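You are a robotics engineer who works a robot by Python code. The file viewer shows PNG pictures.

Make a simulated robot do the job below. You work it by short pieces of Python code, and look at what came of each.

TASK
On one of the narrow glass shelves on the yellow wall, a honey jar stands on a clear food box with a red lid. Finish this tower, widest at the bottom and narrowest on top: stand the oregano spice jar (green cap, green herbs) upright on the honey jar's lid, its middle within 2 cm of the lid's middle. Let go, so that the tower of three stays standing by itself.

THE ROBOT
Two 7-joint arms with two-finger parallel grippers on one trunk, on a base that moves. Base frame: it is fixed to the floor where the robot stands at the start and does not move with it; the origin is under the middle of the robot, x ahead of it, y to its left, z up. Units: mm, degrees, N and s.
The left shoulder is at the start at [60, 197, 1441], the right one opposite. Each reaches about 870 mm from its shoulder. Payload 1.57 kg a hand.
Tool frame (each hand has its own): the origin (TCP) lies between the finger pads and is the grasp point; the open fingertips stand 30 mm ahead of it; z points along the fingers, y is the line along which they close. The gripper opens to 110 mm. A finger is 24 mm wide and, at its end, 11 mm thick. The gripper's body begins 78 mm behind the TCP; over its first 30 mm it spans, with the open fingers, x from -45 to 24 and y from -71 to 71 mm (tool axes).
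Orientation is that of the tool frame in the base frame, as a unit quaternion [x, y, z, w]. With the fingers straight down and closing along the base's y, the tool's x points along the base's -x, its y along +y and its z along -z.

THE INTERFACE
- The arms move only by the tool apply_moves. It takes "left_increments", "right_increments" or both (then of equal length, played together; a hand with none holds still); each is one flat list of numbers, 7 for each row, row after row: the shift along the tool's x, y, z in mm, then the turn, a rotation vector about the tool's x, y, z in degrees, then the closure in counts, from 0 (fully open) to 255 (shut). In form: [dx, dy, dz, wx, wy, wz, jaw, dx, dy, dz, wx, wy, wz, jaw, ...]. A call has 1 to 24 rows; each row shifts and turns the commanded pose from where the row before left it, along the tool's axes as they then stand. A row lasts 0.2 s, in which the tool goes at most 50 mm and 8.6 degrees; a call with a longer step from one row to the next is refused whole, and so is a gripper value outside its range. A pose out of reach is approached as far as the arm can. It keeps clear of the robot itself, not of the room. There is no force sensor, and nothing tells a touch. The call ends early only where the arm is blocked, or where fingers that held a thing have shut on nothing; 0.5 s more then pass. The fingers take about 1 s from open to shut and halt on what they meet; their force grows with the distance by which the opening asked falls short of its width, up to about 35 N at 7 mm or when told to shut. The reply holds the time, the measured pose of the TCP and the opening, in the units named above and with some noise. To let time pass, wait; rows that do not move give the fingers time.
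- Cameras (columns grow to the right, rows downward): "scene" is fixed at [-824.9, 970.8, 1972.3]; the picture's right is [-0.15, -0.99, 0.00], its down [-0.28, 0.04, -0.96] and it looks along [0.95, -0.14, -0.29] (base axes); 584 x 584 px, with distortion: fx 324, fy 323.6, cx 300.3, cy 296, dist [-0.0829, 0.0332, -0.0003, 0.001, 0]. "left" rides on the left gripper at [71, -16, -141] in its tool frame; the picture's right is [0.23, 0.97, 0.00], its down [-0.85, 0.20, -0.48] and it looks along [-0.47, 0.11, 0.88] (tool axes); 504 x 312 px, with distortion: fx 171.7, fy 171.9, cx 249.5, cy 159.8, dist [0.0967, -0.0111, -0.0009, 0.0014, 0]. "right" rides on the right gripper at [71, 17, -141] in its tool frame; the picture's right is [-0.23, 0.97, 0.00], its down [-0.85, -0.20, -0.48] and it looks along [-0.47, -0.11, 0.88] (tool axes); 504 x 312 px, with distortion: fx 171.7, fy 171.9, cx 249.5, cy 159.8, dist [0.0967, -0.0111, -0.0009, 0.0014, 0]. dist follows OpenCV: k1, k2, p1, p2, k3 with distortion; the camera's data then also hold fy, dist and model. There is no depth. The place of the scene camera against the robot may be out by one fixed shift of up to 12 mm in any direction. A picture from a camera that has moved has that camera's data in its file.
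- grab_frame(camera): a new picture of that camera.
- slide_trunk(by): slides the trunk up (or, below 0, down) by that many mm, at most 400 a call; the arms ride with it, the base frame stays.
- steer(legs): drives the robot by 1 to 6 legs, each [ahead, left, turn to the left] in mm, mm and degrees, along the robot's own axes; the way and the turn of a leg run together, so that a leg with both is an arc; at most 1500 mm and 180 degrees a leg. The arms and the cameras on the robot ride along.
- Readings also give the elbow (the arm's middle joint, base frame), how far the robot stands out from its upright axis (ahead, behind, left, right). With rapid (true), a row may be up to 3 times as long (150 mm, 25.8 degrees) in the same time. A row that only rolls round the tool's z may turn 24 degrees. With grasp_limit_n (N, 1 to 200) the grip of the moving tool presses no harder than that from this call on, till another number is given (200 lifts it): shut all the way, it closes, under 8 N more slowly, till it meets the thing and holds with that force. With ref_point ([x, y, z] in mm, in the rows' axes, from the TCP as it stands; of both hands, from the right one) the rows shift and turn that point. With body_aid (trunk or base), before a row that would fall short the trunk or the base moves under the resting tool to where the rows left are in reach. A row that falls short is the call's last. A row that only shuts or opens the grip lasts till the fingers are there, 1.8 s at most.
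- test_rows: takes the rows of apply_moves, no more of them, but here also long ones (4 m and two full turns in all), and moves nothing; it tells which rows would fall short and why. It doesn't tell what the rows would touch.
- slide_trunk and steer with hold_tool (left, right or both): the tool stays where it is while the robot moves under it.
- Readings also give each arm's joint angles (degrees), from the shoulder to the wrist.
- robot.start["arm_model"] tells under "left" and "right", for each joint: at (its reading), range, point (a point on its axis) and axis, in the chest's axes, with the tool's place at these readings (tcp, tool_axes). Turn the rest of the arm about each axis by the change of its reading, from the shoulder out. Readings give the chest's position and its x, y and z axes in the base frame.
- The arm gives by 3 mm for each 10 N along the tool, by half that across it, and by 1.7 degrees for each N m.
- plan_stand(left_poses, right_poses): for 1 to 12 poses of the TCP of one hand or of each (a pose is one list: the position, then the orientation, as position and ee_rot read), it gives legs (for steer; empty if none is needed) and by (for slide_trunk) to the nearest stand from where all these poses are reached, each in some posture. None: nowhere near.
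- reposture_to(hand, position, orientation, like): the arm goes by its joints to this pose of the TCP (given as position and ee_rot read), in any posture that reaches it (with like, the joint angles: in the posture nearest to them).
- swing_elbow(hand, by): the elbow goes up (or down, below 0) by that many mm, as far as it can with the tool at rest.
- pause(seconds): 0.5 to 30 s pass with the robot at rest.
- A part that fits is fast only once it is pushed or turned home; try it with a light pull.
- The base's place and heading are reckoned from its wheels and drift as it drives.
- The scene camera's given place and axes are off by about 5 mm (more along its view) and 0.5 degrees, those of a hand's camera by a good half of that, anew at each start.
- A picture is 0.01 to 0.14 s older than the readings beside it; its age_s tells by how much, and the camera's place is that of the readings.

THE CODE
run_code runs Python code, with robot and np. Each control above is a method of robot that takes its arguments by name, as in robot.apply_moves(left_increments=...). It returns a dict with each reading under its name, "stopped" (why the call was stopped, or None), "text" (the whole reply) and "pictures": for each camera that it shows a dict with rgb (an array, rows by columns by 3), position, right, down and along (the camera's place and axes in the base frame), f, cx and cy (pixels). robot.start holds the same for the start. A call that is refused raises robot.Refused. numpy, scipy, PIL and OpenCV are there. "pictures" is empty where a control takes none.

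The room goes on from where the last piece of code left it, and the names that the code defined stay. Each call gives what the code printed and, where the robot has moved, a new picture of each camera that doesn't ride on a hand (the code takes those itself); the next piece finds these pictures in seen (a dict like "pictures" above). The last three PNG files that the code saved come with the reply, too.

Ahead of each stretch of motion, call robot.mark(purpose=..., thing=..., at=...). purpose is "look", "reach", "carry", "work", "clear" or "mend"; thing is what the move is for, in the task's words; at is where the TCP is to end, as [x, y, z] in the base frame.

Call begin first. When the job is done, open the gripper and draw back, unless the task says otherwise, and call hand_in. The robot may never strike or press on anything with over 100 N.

Request:
begin()

```text
The code runs in /workdir/runs/start0.
time_s: 0.0
left_position: [453.1, 247.1, 1515.9]
left_ee_rot: [0.0, 1.0, 0.0, 0.0]
left_width: 110.1
left_joint angles: [7.4, 9.0, 0.2, 84.1, 0.0, 86.9, -7.2]
left_elbow: [140.0, 208.2, 1743.4]
right_position: [350.2, -152.8, 1569.3]
right_ee_rot: [0.0, 1.0, -0.001, -0.001]
right_width: 110.2
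right_joint angles: [-33.6, -10.1, -20.6, 94.9, -3.6, 94.6, 13.0]
right_elbow: [49.4, -218.9, 1755.4]
trunk travel left (down, up): [-936.0, 54.0]
robot x, y, heading: [3.1, -0.8, 0.1]
stands out: [499.0, 290.0, 318.0, 290.0]
chest position: [2.2, 0.6, 1440.9]
chest axes: [[1.0, 0.0, -0.0015], [0.0, 1.0, -0.0002], [0.0015, 0.0002, 1.0]]
at 0 s; pictures: scene
```

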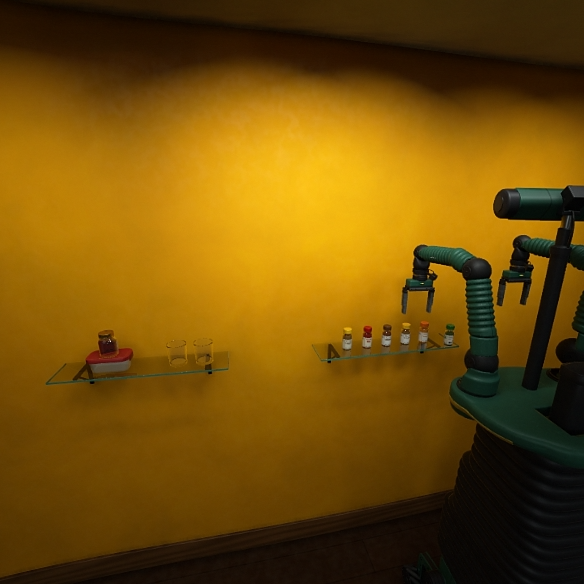

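```python
from PIL import Image
import cv2, json
print(robot.start.keys())
print({k:v for k,v in robot.start.items() if k not in('pictures','text')})
def show(p,name,scale=2,crop=None,gain=1.0):
    im=p['rgb']
    if crop: im=im[crop[1]:crop[3],crop[0]:crop[2]]
    im=np.clip(255*(im/255.)**(1/gain),0,255).astype(np.uint8)
    Image.fromarray(im).resize((int(im.shape[1]*scale),int(im.shape[0]*scale)),Image.BICUBIC).save(name)
P={}
for c in ['scene','left','right']:
    r=robot.grab_frame(camera=c)
    P[c]=r['pictures'][c]
    print(c,{k:v for k,v in P[c].items() if k!='rgb'})
show(P['scene'],'s.png',2,gain=1.4);show(P['left'],'l.png',2.5,gain=1.4);show(P['right'],'r.png',2.5,gain=1.4)
```

```text
dict_keys(['stopped', 'text', 'time_s', 'left_position', 'left_ee_rot', 'left_width', 'left_joint angles', 'left_elbow', 'right_position', 'right_ee_rot', 'right_width', 'right_joint angles', 'right_elbow', 'trunk travel left (down, up)', 'robot x, y, heading', 'stands out', 'chest position', 'chest axes', 'pictures', 'arm_model'])
{'stopped': None, 'time_s': 0.0, 'left_position': [453.1, 247.1, 1515.9], 'left_ee_rot': [0.0, 1.0, 0.0, 0.0], 'left_width': 110.1, 'left_joint angles': [7.4, 9.0, 0.2, 84.1, 0.0, 86.9, -7.2], 'left_elbow': [140.0, 208.2, 1743.4], 'right_position': [350.2, -152.8, 1569.3], 'right_ee_rot': [0.0, 1.0, -0.001, -0.001], 'right_width': 110.2, 'right_joint angles': [-33.6, -10.1, -20.6, 94.9, -3.6, 94.6, 13.0], 'right_elbow': [49.4, -218.9, 1755.4], 'trunk travel left (down, up)': [-936.0, 54.0], 'robot x, y, heading': [3.1, -0.8, 0.1], 'stands out': [499.0, 290.0, 318.0, 290.0], 'chest position': [2.2, 0.6, 1440.9], 'chest axes': [[1.0, 0.0, -0.0015], [0.0, 1.0, -0.0002], [0.0015, 0.0002, 1.0]], 'arm_model': {'left': {'at': [7.37, 9.02, 0.21, 84.07, -0.03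, 86.89, -7.17], 'range': [[-129.0, 129.0], [-18.0, 155.0], [-147.0, 147.0], [2.0, 147.0], [-164.0, 164.0], [-115.0, 115.0], [-172.0, 172.0]], 'point': [[58.0, 196.9, -98.9], [57.9, 196.9, 1.1], [72.2, 198.8, 93.1], [140.5, 207.5, 302.4], [240.4, 220.1, 332.7], [448.9, 246.3, 321.6], [449.0, 246.3, 251.6]], 'axis': [[-0.0015, -0.0002, 1.0], [-0.1284, 0.9917, 0.0], [-0.154, -0.0199, -0.9879], [-0.1248, 0.9922, -0.0006], [-0.9908, -0.1246, 0.0525], [-0.1248, 0.9922, 0.0], [-0.0018, -0.0002, 1.0]], 'slides': [False, False, False, False, False, False, False], 'tcp': [449.3, 246.3, 78.6], 'tool_axes': [[-1.0, 0.0, -0.0018], [0.0, 1.0, 0.0002], [0.0018, 0.0002, -1.0]]}, 'right': {'at': [-33.55, -10.12, -20.61, 94.88, -3.57, 94.57, 12.96], 'range': [[-129.0, 129.0], [-18.0, 155.0], [-147.0, 147.0], [2.0, 147.0], [-164.0, 164.0], [-115.0, 115.0], [-172.0, 172.0]], 'point': [[58.0, -197.4, -99.0], [57.9, -197.4, 1.0], [44.1, -206.5, 92.7], [46.1, -220.0, 312.6], [140.0, -200.7, 356.0], [344.3, -153.7, 373.1], [344.4, -153.7, 303.1]], 'axis': [[0.0015, 0.0002, -1.0], [-0.5527, 0.8334, -0.0007], [-0.1478, -0.0972, 0.9842], [-0.2286, 0.9716, 0.0617], [0.9713, 0.2234, 0.0815], [-0.2241, 0.9746, -0.0004], [0.0019, 0.0, -1.0]], 'slides': [False, False, False, False, False, False, False], 'tcp': [344.7, -153.7, 130.1], 'tool_axes': [[-1.0, 0.0002, -0.0019], [0.0002, 1.0, 0.0], [0.0019, 0.0, -1.0]]}}}
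scene {'position': array([-824.9,  970.8, 1972.3]), 'right': array([-0.1505, -0.9886,  0.    ]), 'down': array([-0.2839,  0.0432, -0.9579]), 'along': array([ 0.947 , -0.1441, -0.2871]), 'f': 324.0, 'cx': 300.3, 'cy': 296.0, 'fy': 323.6, 'dist': array([-0.0829,  0.0332, -0.0003,  0.001 ,  0.    ]), 'model': 'radial', 'age_s': 0.039}
left {'position': array([ 383.8,  231.8, 1657.6]), 'right': array([-2.273e-01,  9.739e-01, -4.000e-04]), 'down': array([0.855 , 0.1997, 0.4787]), 'along': array([ 0.4663,  0.1085, -0.8779]), 'f': 171.7, 'cx': 249.5, 'cy': 159.8, 'fy': 171.9, 'dist': array([ 0.0967, -0.0111, -0.0009,  0.0014,  0.    ]), 'model': 'radial', 'age_s': 0.044}
right {'position': array([ 278. , -136.2, 1709.7]), 'right': array([ 0.2263,  0.9741, -0.0017]), 'down': array([ 0.8563, -0.1981,  0.4769]), 'along': array([ 0.4642, -0.1093, -0.879 ]), 'f': 171.7, 'cx': 249.5, 'cy': 159.8, 'fy': 171.9, 'dist': array([ 0.0967, -0.0111, -0.0009,  0.0014,  0.    ]), 'model': 'radial', 'age_s': 0.053}
at 0 s; pictures: s.png, l.png, r.png
```

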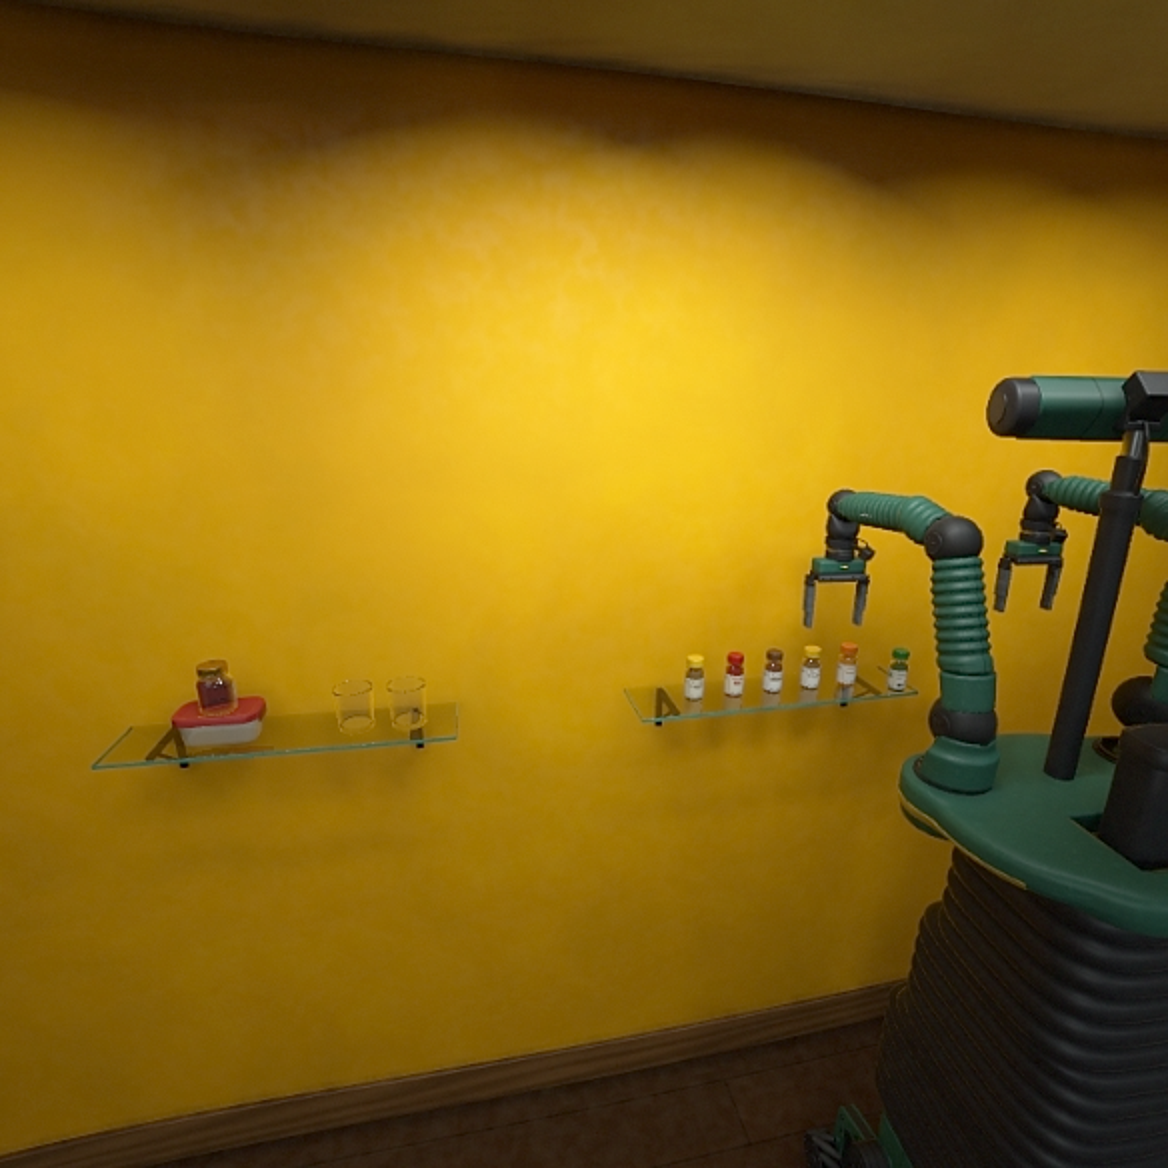

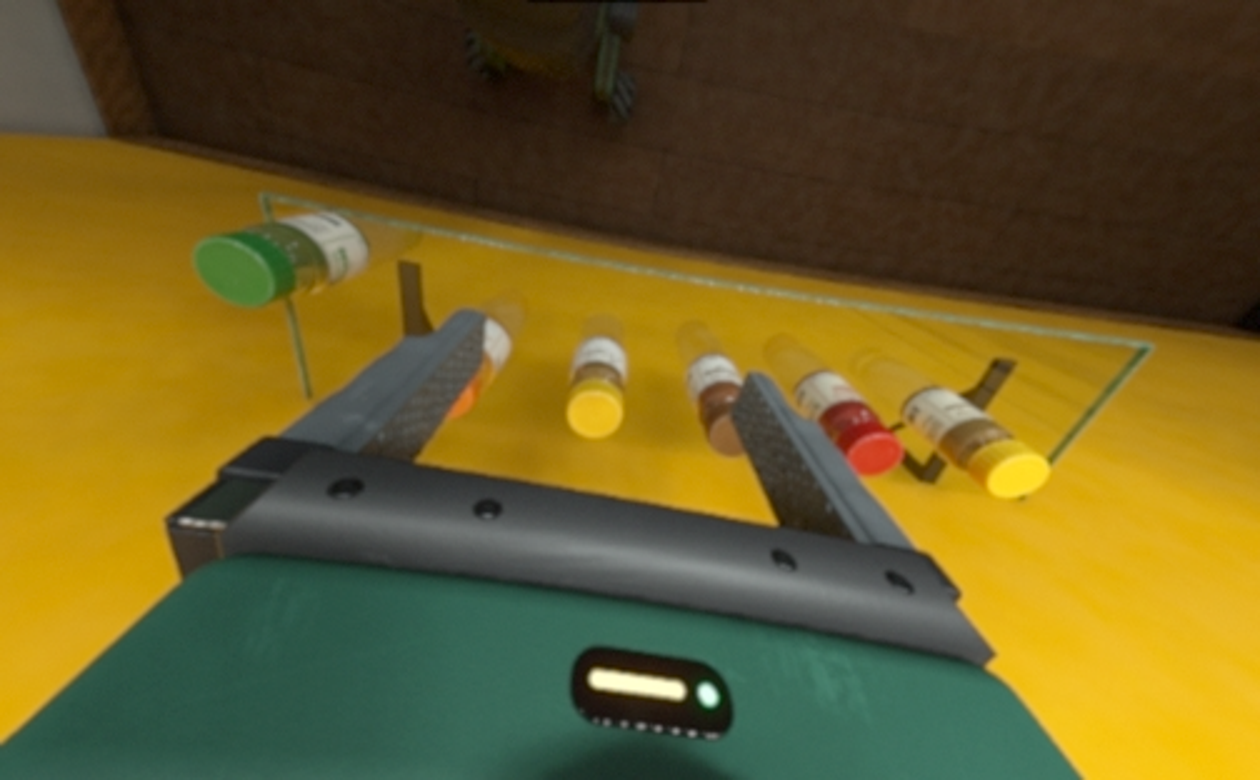

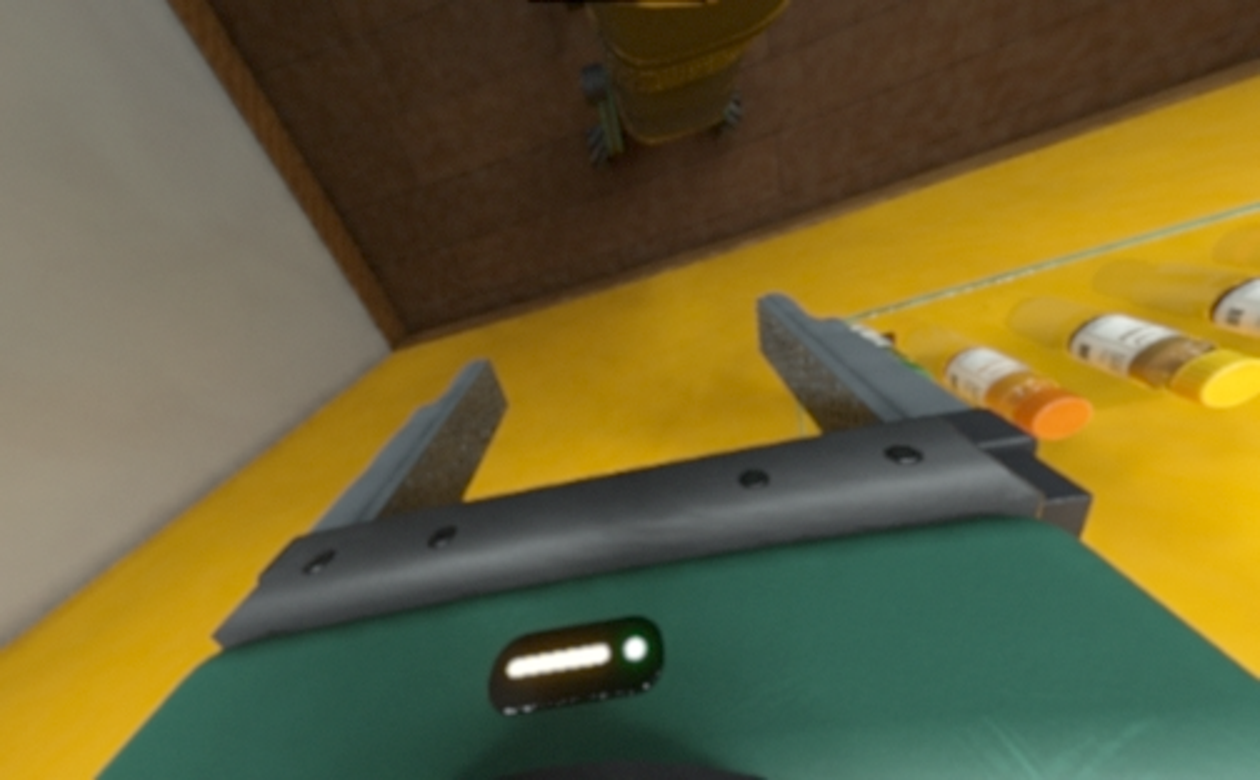

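```python
def avg(c,n=8):
    fr=[robot.grab_frame(camera=c)['pictures'][c] for _ in range(n)]
    p=dict(fr[-1]); p['rgb']=np.mean([f['rgb'].astype(float) for f in fr],0)
    for k in ['position','right','down','along']: p[k]=np.mean([f[k] for f in fr],0)
    return p
from PIL import ImageDraw
def zoom(p,name,crop,scale=8,gain=1.3,step=10,marks=None):
    im=p['rgb'][crop[1]:crop[3],crop[0]:crop[2]]
    im=np.clip(255*(im/255.)**(1/gain),0,255).astype(np.uint8)
    I=Image.fromarray(im).resize((int(im.shape[1]*scale),int(im.shape[0]*scale)),Image.BICUBIC)
    d=ImageDraw.Draw(I)
    for u in range((crop[0]//step+1)*step,crop[2],step):
        x=(u-crop[0]+.5)*scale; d.line([(x,0),(x,8)],fill=(0,0,255)); d.text((x+2,8),str(u),fill=(0,0,255))
    for v in range((crop[1]//step+1)*step,crop[3],step):
        y=(v-crop[1]+.5)*scale; d.line([(0,y),(8,y)],fill=(0,0,255)); d.text((10,y-4),str(v),fill=(0,0,255))
    if marks is not None:
        for m in marks:
            x=(m[0]-crop[0]+.5)*scale;y=(m[1]-crop[1]+.5)*scale
            d.ellipse([x-1,y-1,x+1,y+1],fill=(0,255,255))
    I.save(name)
def K(p): return np.array([[p['f'],0,p['cx']],[0,p['fy'],p['cy']],[0,0,1.]])
def Rm(p): return np.array([p['right'],p['down'],p['along']])
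def ray(p,uv):
    n=cv2.undistortPointsIter(np.array([[uv]],float),K(p),np.array(p['dist']),None,None,(3,100,1e-9))[0,0]
    d=Rm(p).T@np.array([n[0],n[1],1]); return np.array(p['position']),d/np.linalg.norm(d)
def proj(p,X):
    X=np.atleast_2d(X).astype(float); c=(X-p['position'])@Rm(p).T
    return cv2.projectPoints(c,np.zeros(3),np.zeros(3),K(p),np.array(p['dist']))[0][:,0]
def tri(*obs):
    A=np.zeros((3,3));b=np.zeros(3);rs=[ray(p,uv) for p,uv in obs]
    for o,d in rs:
        M=np.eye(3)-np.outer(d,d);A+=M;b+=M@o
    X=np.linalg.solve(A,b)
    return X.round(1),[round(float(np.linalg.norm(np.cross(X-o,d))),1) for o,d in rs]
def hit(p,uv,ax,val):
    o,d=ray(p,uv); return (o+d*(val-o[ax])/d[ax]).round(1)
S0=avg('scene');L0=avg('left');R0=avg('right')
zoom(S0,'a.png',(305,305,470,375),8)
zoom(S0,'b.png',(40,315,150,395),11)
zoom(L0,'c.png',(65,60,225,175),8)
print(robot.grab_frame(camera='scene').keys())
```

```text
dict_keys(['stopped', 'text', 'taken', 'pictures'])
at 0 s; pictures: a.png, b.png, c.png
```

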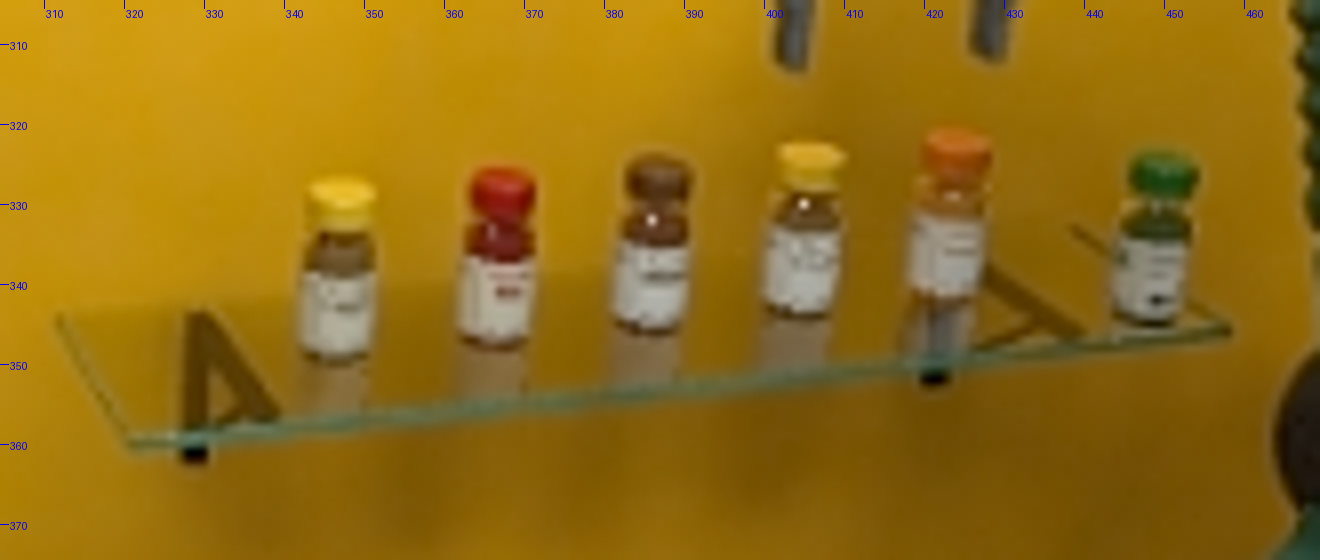

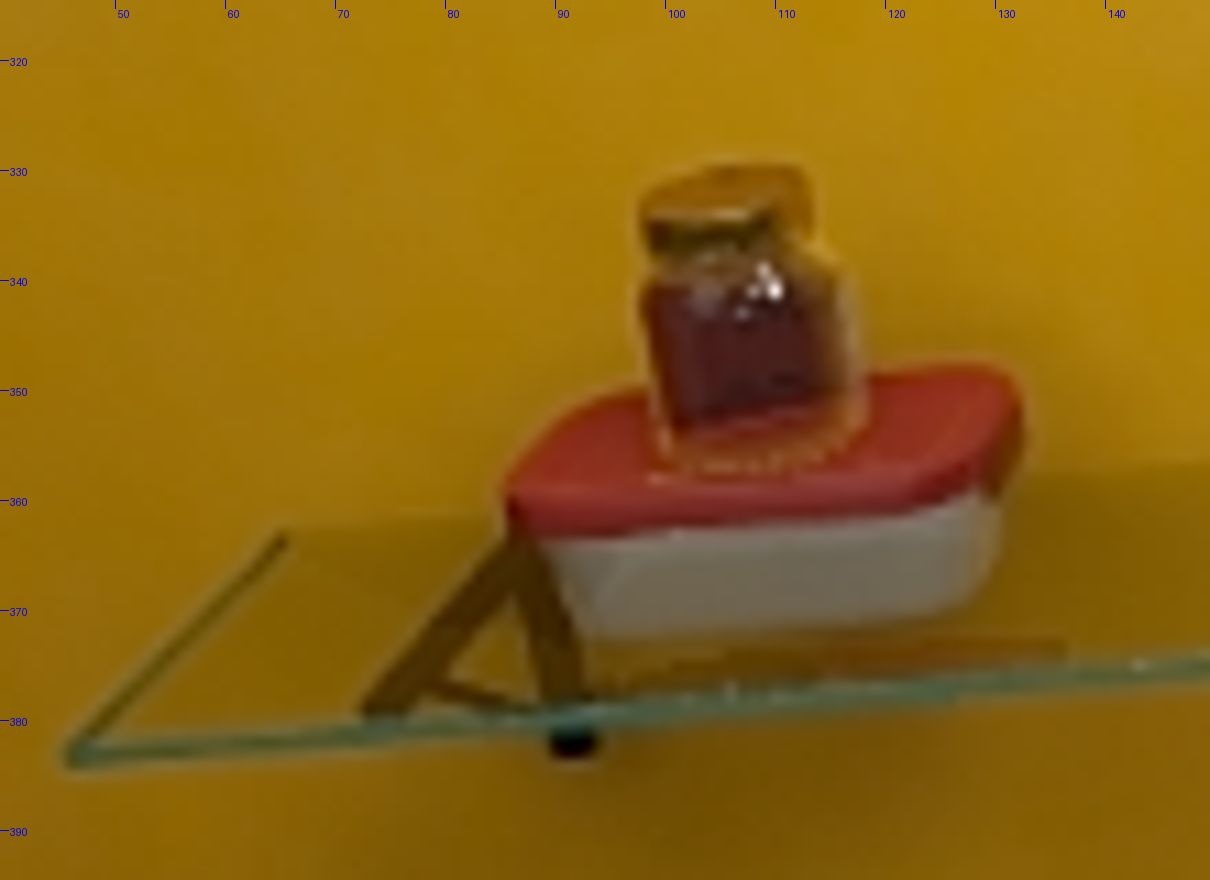

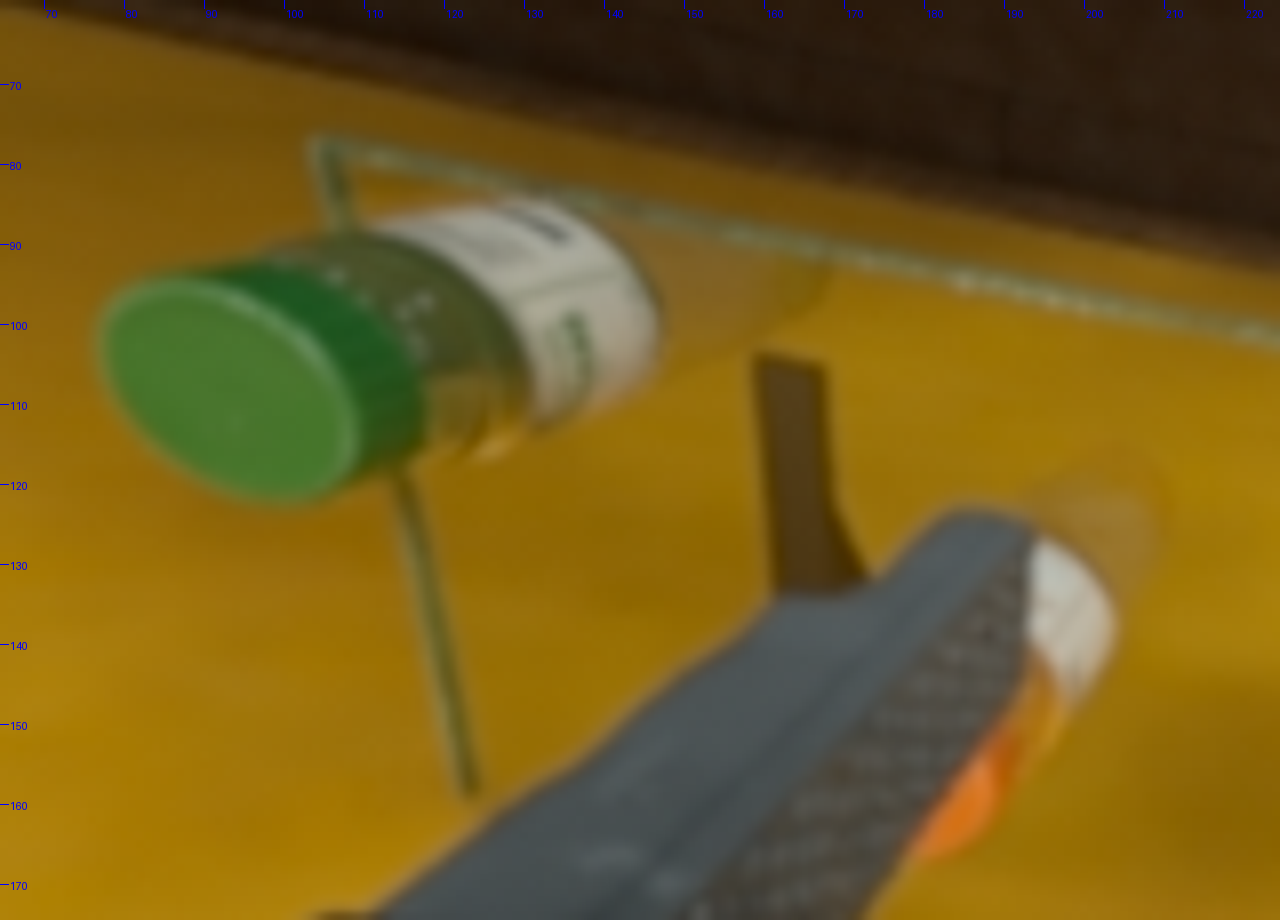

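```python
print('green top',tri((S0,(450,324.8)),(L0,(93.5,108.3))))
print('yellow1',tri((S0,(347.3,328)),(L0,(1017/2.5,474/2.5))))
print('red',tri((S0,(367.3,326.6)),(L0,(874/2.5,452/2.5))))
print('yellow2',tri((S0,(405.8,323.6)),(L0,(594/2.5,412/2.5))),tri((R0,(1233/2.5,383/2.5)),(L0,(594/2.5,412/2.5))))
print('orange',tri((S0,(424.2,322)),(R0,(1060/2.5,416/2.5))))
print('shelf FR',tri((S0,(458.3,345.3)),(L0,(104.5,77.5))))
print('shelf BR',tri((S0,(438.5,332.7)),(L0,(123.5,159))))
print('shelf FL',tri((S0,(320.7,359.7)),(L0,(1150/2.5,346/2.5))))
print('shelf BL',tri((S0,(311.6,343.7)),(L0,(1021/2.5,499/2.5))))
zoom(L0,'c.png',(320,120,480,215),8)
zoom(R0,'a.png',(295,95,504,195),6)
zoom(S0,'b.png',(140,320,250,390),11)
```

```text
green top (array([ 494.1,   31.4, 1393.3]), [2.2, 2.2])
yellow1 (array([ 516.6,  546.3, 1400.2]), [0.8, 0.8])
red (array([ 522.7,  447.2, 1398.7]), [0.4, 0.4])
yellow2 (array([ 537.1,  245.8, 1396. ]), [0.2, 0.2]) (array([ 527.4,  246. , 1405.2]), [3.9, 3.9])
orange (array([ 532.4,  151. , 1399.9]), [0.2, 0.2])
shelf FR (array([ 473.6,  -18. , 1289.5]), [2.8, 2.8])
shelf BR (array([ 649.8,  -14.3, 1282.2]), [0.6, 0.6])
shelf FL (array([ 430.9,  688.3, 1293. ]), [0.7, 0.7])
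shelf BL (array([ 598.1,  698.2, 1294. ]), [0.5, 0.5])
at 0 s; pictures: c.png, a.png, b.png
```

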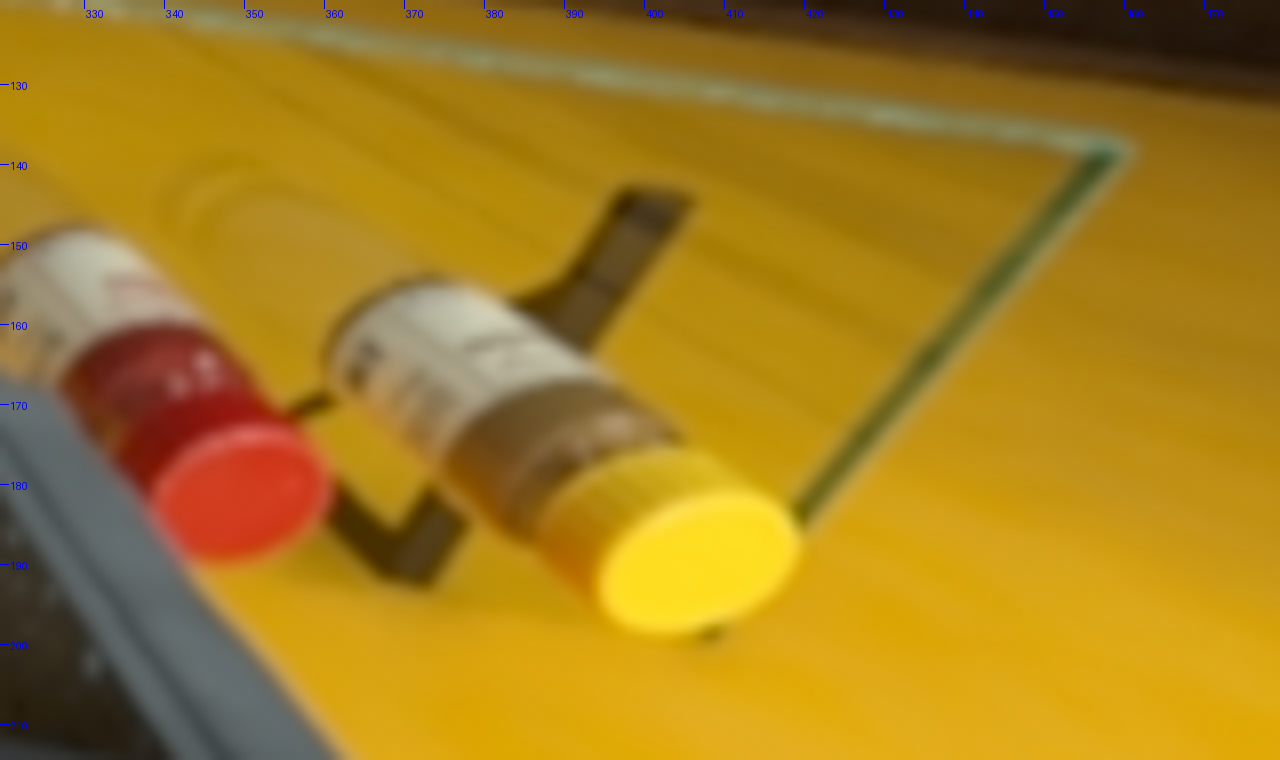

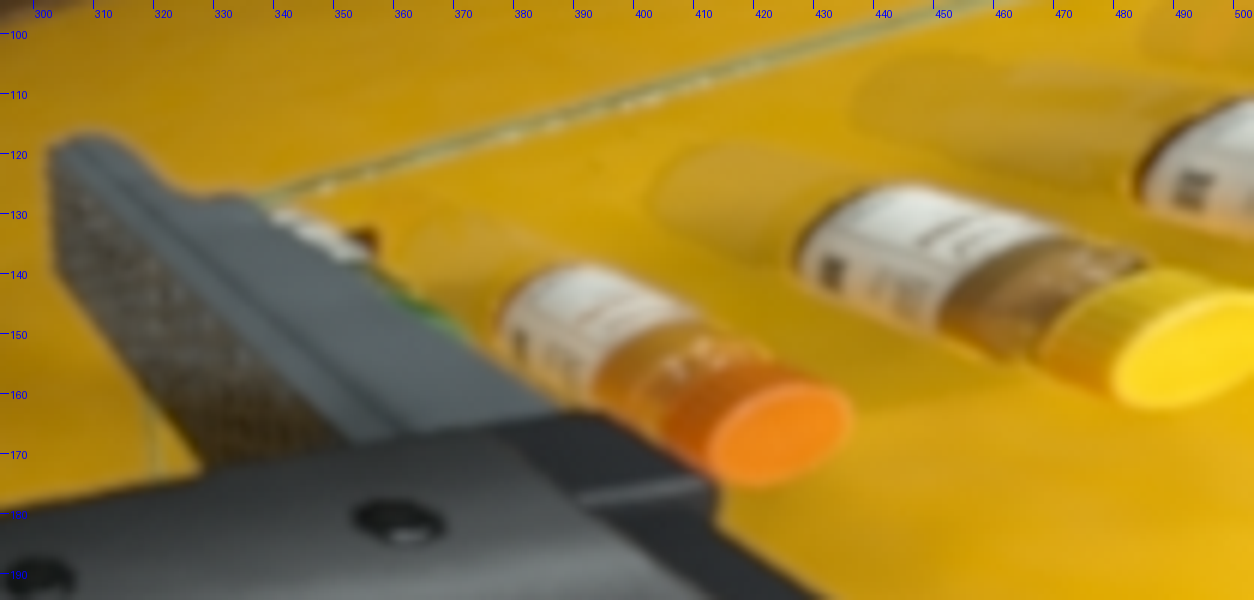

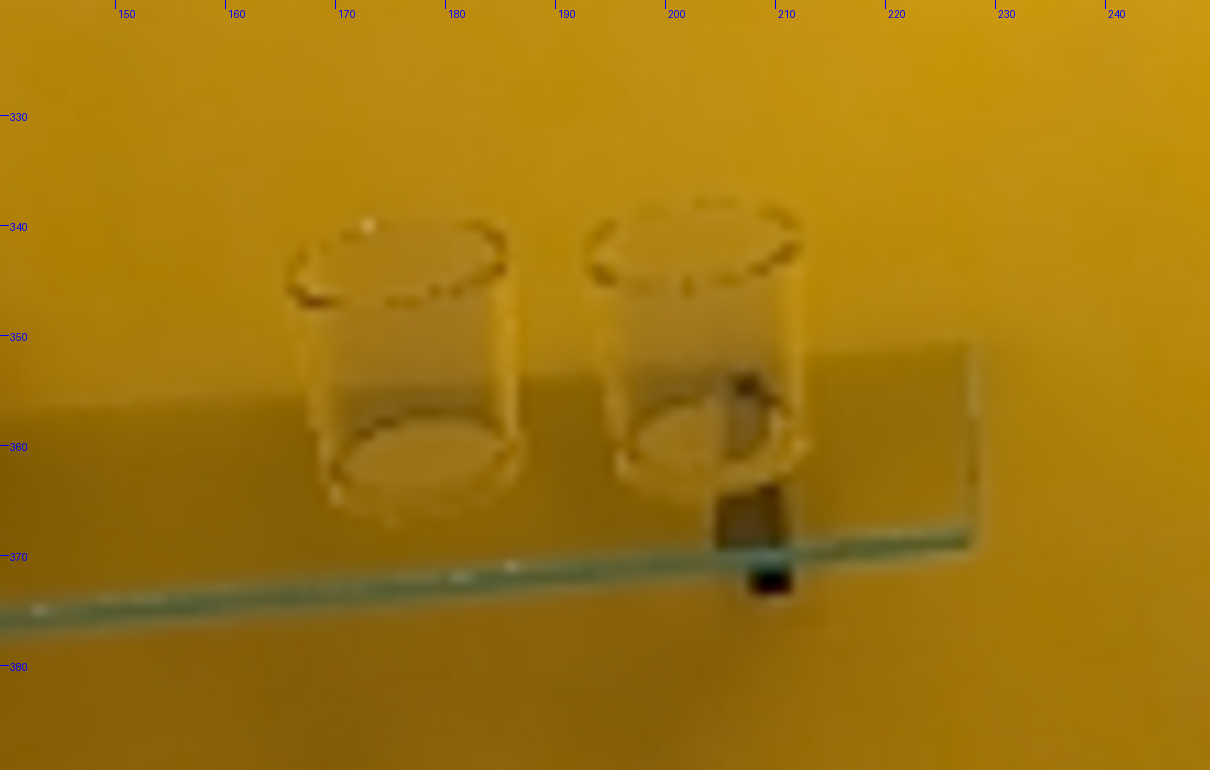

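```python
for z in (1290,1296):
  print(z)
  for n,uv in [('FL',(45.8,383.3)),('BL',(65.6,363.3)),('FR',(228,368.5)),('BR',(228,351)),('fl',(320.7,359.7)),('bl',(311.6,343.7)),('fr',(458.3,345.3)),('br',(438.5,332.7))]:
    print(n,hit(S0,uv,2,z))
for x in (440,460,480,500):
    print(x,'lid',hit(S0,(105.3,332),0,x),'base',hit(S0,(108.5,353.5),0,x), hit(S0,(97.7,333),0,x)[1]-hit(S0,(113.3,331),0,x)[1])
# floor line
for uv in [(2,578),(200,540),(440,492)]:
    print(hit(S0,uv,2,80))
print('corner',hit(R0,(405/2.5,335/2.5),2,0),hit(R0,(215/2.5,0),2,0),hit(R0,(1250/2.5,62/2.5),2,0))
print('base front',hit(R0,(600/2.5,165/2.5),2,80),hit(R0,(738/2.5,125/2.5),2,80))
zoom(S0,'a.png',(0,400,584,584),2.2,gain=2.2,step=50)
zoom(R0,'b.png',(0,0,504,160),2.5,gain=2.2,step=50)
zoom(L0,'c.png',(0,0,504,160),2.5,gain=2.2,step=50)
```

```text
1290
FL [ 386.2 1805.3 1290. ]
BL [ 552.7 1814.6 1290. ]
FR [ 417.1 1090.4 1290. ]
BR [ 585.2 1100.2 1290. ]
fl [ 437.6  687.2 1290. ]
bl [ 607.6  696.6 1290. ]
fr [ 471.1  -13.  1290. ]
br [ 633.1   -2.4 1290. ]
1296
FL [ 375.6 1797.9 1296. ]
BL [ 540.6 1807.2 1296. ]
FR [ 406.1 1089.4 1296. ]
BR [ 572.8 1099.  1296. ]
fl [ 426.5  689.7 1296. ]
bl [ 595.  699. 1296.]
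fr [ 459.7   -4.4 1296. ]
br [ 620.3    6.2 1296. ]
440 lid [ 440.  1565.8 1474.1] base [ 440.  1569.7 1379.4] 61.59999999999991
460 lid [ 460.  1575.2 1466.2] base [ 460.  1579.2 1370. ] 62.600000000000136
480 lid [ 480.  1584.6 1458.3] base [ 480.  1588.7 1360.6] 63.5
500 lid [ 500.  1594.  1450.4] base [ 500.  1598.1 1351.2] 64.5
[ 531.8 2355.9   80. ]
[ 575.9 1353.4   80. ]
[ 666.  -217.9   80. ]
corner [  686. -1156.     0.] [ -315.9 -1180.1     0. ] [ 517.8 1640.9    0. ]
base front [ 274.2 -218.2   80. ] [274.4 225.8  80. ]
at 0 s; pictures: a.png, b.png, c.png
```

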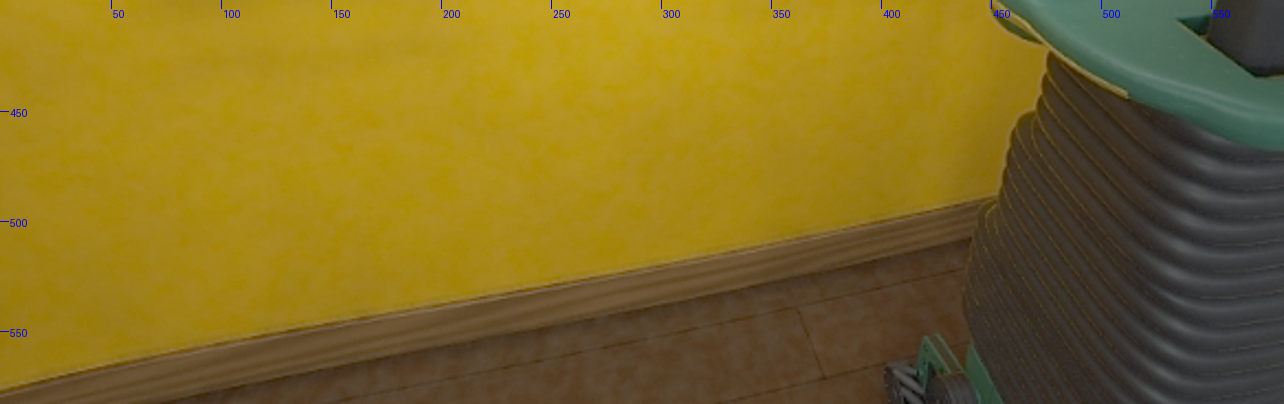

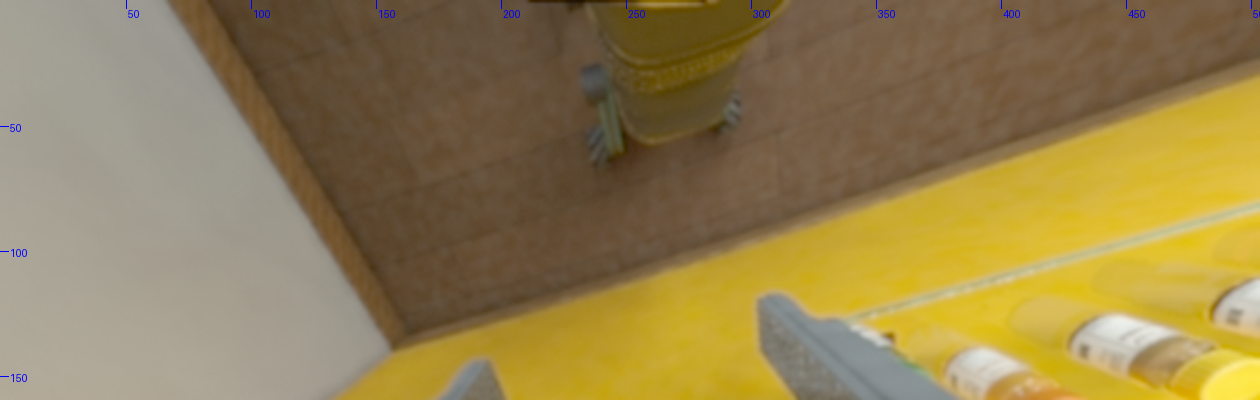

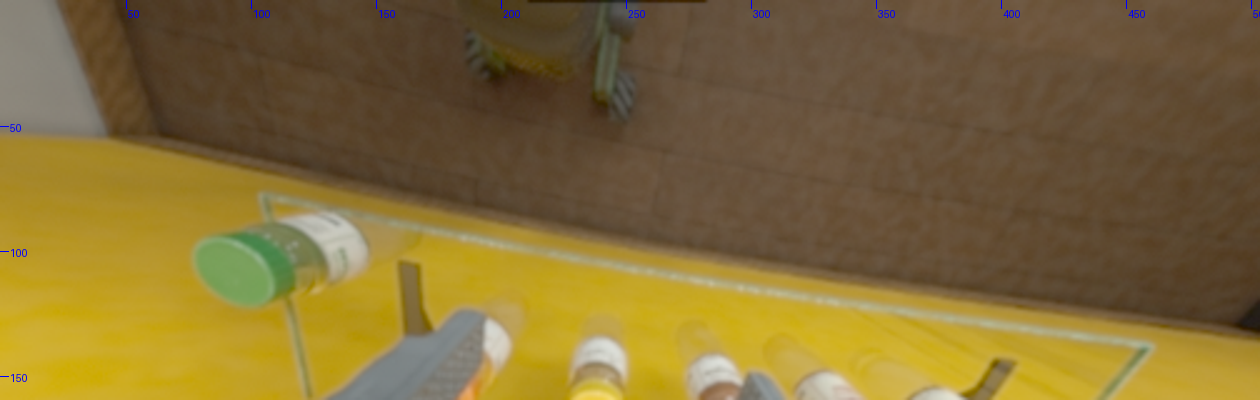

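```python
from scipy.spatial.transform import Rotation as Rot, Slerp
from scipy.optimize import least_squares
def circ(c,r,n=60):
    t=np.linspace(0,2*np.pi,n,endpoint=False); return np.c_[c[0]+r*np.cos(t),c[1]+r*np.sin(t),np.full(n,c[2])]
def fitc(p,uvs,z):
    X=np.array([hit(p,uv,2,z) for uv in uvs])[:,:2]
    s=least_squares(lambda q:np.linalg.norm(X-q[:2],axis=1)-q[2],[*X.mean(0),20]); return s.x.round(1),s.fun.round(1)
def px(pts,crop,sc): return [(crop[0]+x/sc-.5,crop[1]+y/sc-.5) for x,y in pts]
capL0=px([(98,345),(130,292),(185,280),(260,303),(325,360),(358,430),(335,487),(275,505),(200,482),(130,420)],(65,60),8)
for z in (1393,1398): print(fitc(L0,capL0,z))
c,_=fitc(L0,capL0,1396)
mk=np.vstack([circ((c[0],c[1],1396),c[2]),circ((c[0],c[1],1378),c[2]),circ((c[0],c[1],1293),21.5),circ((c[0],c[1],1340),21.5)])
zoom(L0,'c.png',(65,70,165,135),12,marks=proj(L0,mk))
zoom(S0,'a.png',(410,315,470,355),20,marks=proj(S0,mk))
def Rtool(tilt,yaw):
    return Rot.from_euler('z',yaw,degrees=True)*Rot.from_euler('y',-tilt,degrees=True)*Rot.from_quat([0,1,0,0])
print(Rtool(30,-10).as_matrix().round(2))
def rows_from(p0,R0_,poses,jaws):
    out=[];p=np.array(p0,float);R=R0_
    for (q,Q),j in zip(poses,jaws):
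        out+=list(R.inv().apply(np.array(q)-p))+list((R.inv()*Q).as_rotvec(degrees=True))+[float(j)]
        p=np.array(q,float);R=Q
    return [float(x) for x in out]
def ease(n):
    t=np.arange(1,n+1)/n; return 0.5*t+0.5*(3*t**2-2*t**3)
def bez(ctrl,s):
    P_=[np.array(c,float) for c in ctrl]
    while len(P_)>1: P_=[a*(1-s)+b*s for a,b in zip(P_[:-1],P_[1:])]
    return P_[0]
def path(ctrl,Ra,Rb,n):
    sl=Slerp([0,1],Rot.concatenate([Ra,Rb])); return [(bez(ctrl,s),sl(min(s,1))) for s in ease(n)]
st=robot.start
p0=np.array(st['left_position']);Ra=Rot.from_quat(st['left_ee_rot'])
for tilt in (30,45):
    Rg=Rtool(tilt,-12); G=np.array([494,32,1372.]); pre=G-95*Rg.apply([0,0,1])
    ps=path([p0,(430,110,1510),pre],Ra,Rg,8)+path([pre,G],Rg,Rg,4)
    print(tilt,pre,robot.test_rows(left_increments=rows_from(p0,Ra,ps,[50]*12))['text'])
    print(robot.plan_stand(left_poses=[[475,1582,1540]+list(Rtool(tilt,20).as_quat()),[440,1560,1600]+list(Rtool(tilt,20).as_quat())])['text'])
```

```text
(array([495.1,  28.5,  19.3]), array([ 0. , -0.4,  0. ,  0.4,  0. , -0.1, -0.4,  0.2,  0.3, -0.1]))
(array([493. ,  32.3,  19. ]), array([ 0.1, -0.4,  0.1,  0.4,  0. , -0.1, -0.4,  0.1,  0.4, -0.2]))
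[[-0.85  0.17  0.49]
 [ 0.15  0.98 -0.09]
 [-0.5   0.   -0.87]]
30 [ 447.53798897   41.87580531 1454.27241336] every row is in reach
legs: [[75.0, 1050.0, 0.0]]
by: 0.0
45 [ 428.29279386   45.96649781 1439.17514421] every row is in reach
legs: [[75.0, 975.0, 0.0]]
by: 0.0
at 0 s; pictures: scene, c.png, a.png
```

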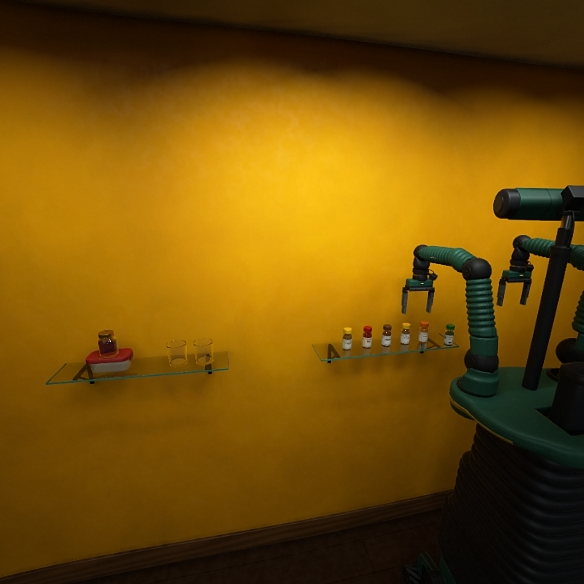

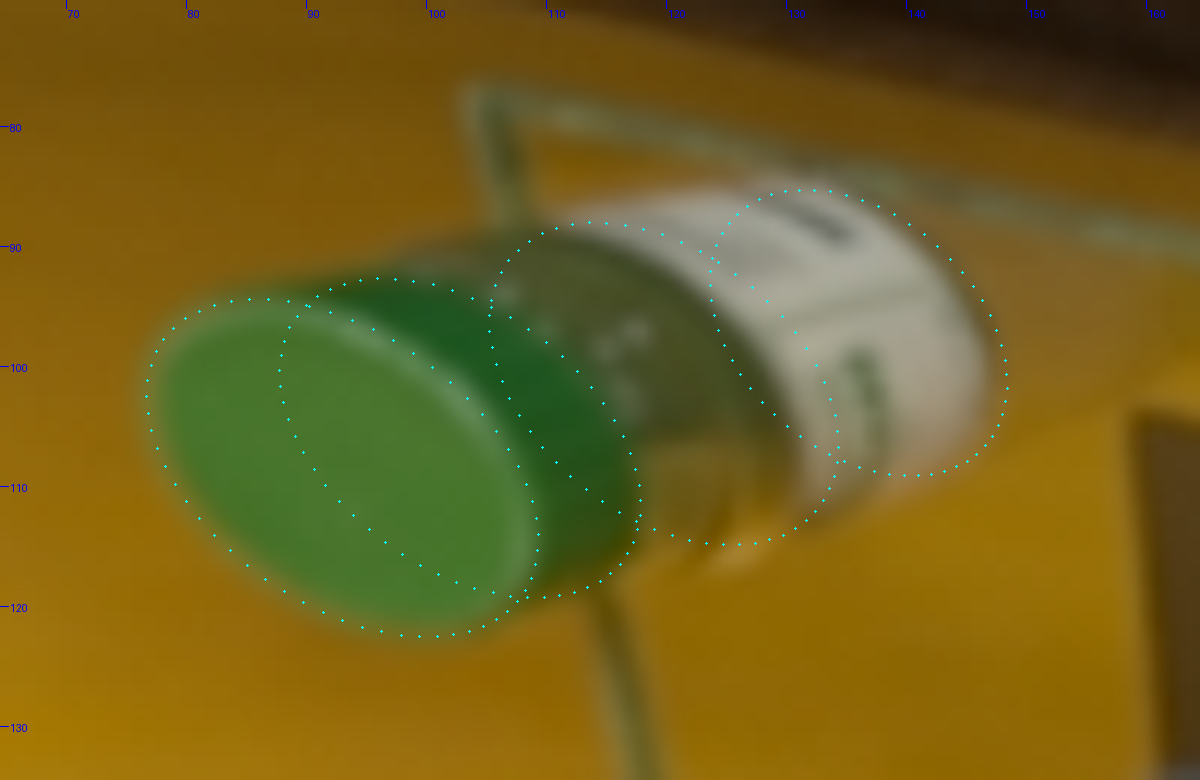

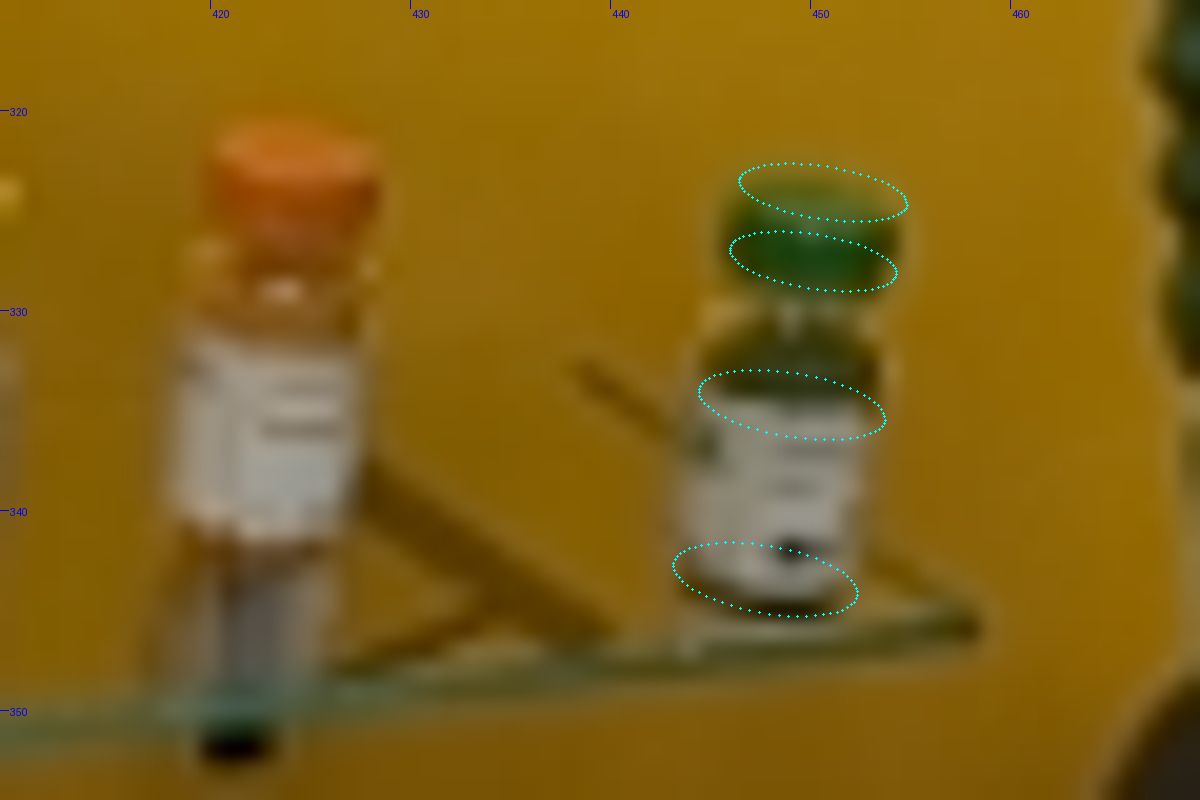

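```python
Rg=Rtool(45,-12); G=np.array([494,32,1348.]); pre=G-110*Rg.apply([0,0,1])
ps=path([p0,(420,150,1505),pre-45*Rg.apply([0,0,1]),pre],Ra,Rg,9)
robot.mark(purpose='reach',thing='oregano spice jar',at=[float(x) for x in G])
r=robot.apply_moves(left_increments=rows_from(p0,Ra,ps,np.linspace(10,55,9).round()))
print(r['text']); cur=(pre,Rg)
L1=avg('left')
mk=np.vstack([circ((494,31,1396),19),circ((494,31,1294),22)])
zoom(L1,'c.png',(0,0,504,312),2.5,step=50,marks=proj(L1,mk))
zoom(L1,'a.png',(190,80,310,210),8,marks=proj(L1,mk))
R1=avg('right');zoom(R1,'b.png',(0,0,504,312),2.5,step=50)
```

```text
time_s: 2.5
left_position: [418.3, 46.6, 1427.1]
left_ee_rot: [0.097, 0.919, -0.038, 0.38]
left_width: 86.3
left_joint angles: [-20.3, -16.6, 9.5, 141.2, -41.4, 15.8, 54.7]
left_elbow: [4.8, 210.0, 1752.6]
right_position: [349.8, -153.3, 1569.1]
right_ee_rot: [0.0, 1.0, -0.001, -0.001]
right_width: 110.2
right_joint angles: [-33.5, -9.9, -20.7, 94.7, -3.5, 94.7, 12.9]
right_elbow: [51.4, -219.6, 1753.9]
left joints allow a turn about the tool's z of: [240.0, -130.0]
trunk travel left (down, up): [-936.0, 54.0]
robot x, y, heading: [3.1, -0.8, 0.1]
stands out: [458.0, 290.0, 283.0, 291.0]
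chest position: [0.9, -0.3, 1441.0]
chest axes: [[1.0, 0.0, -0.001], [0.0, 1.0, 0.0004], [0.001, -0.0004, 1.0]]
at 3 s; pictures: scene, c.png, a.png, b.png
```

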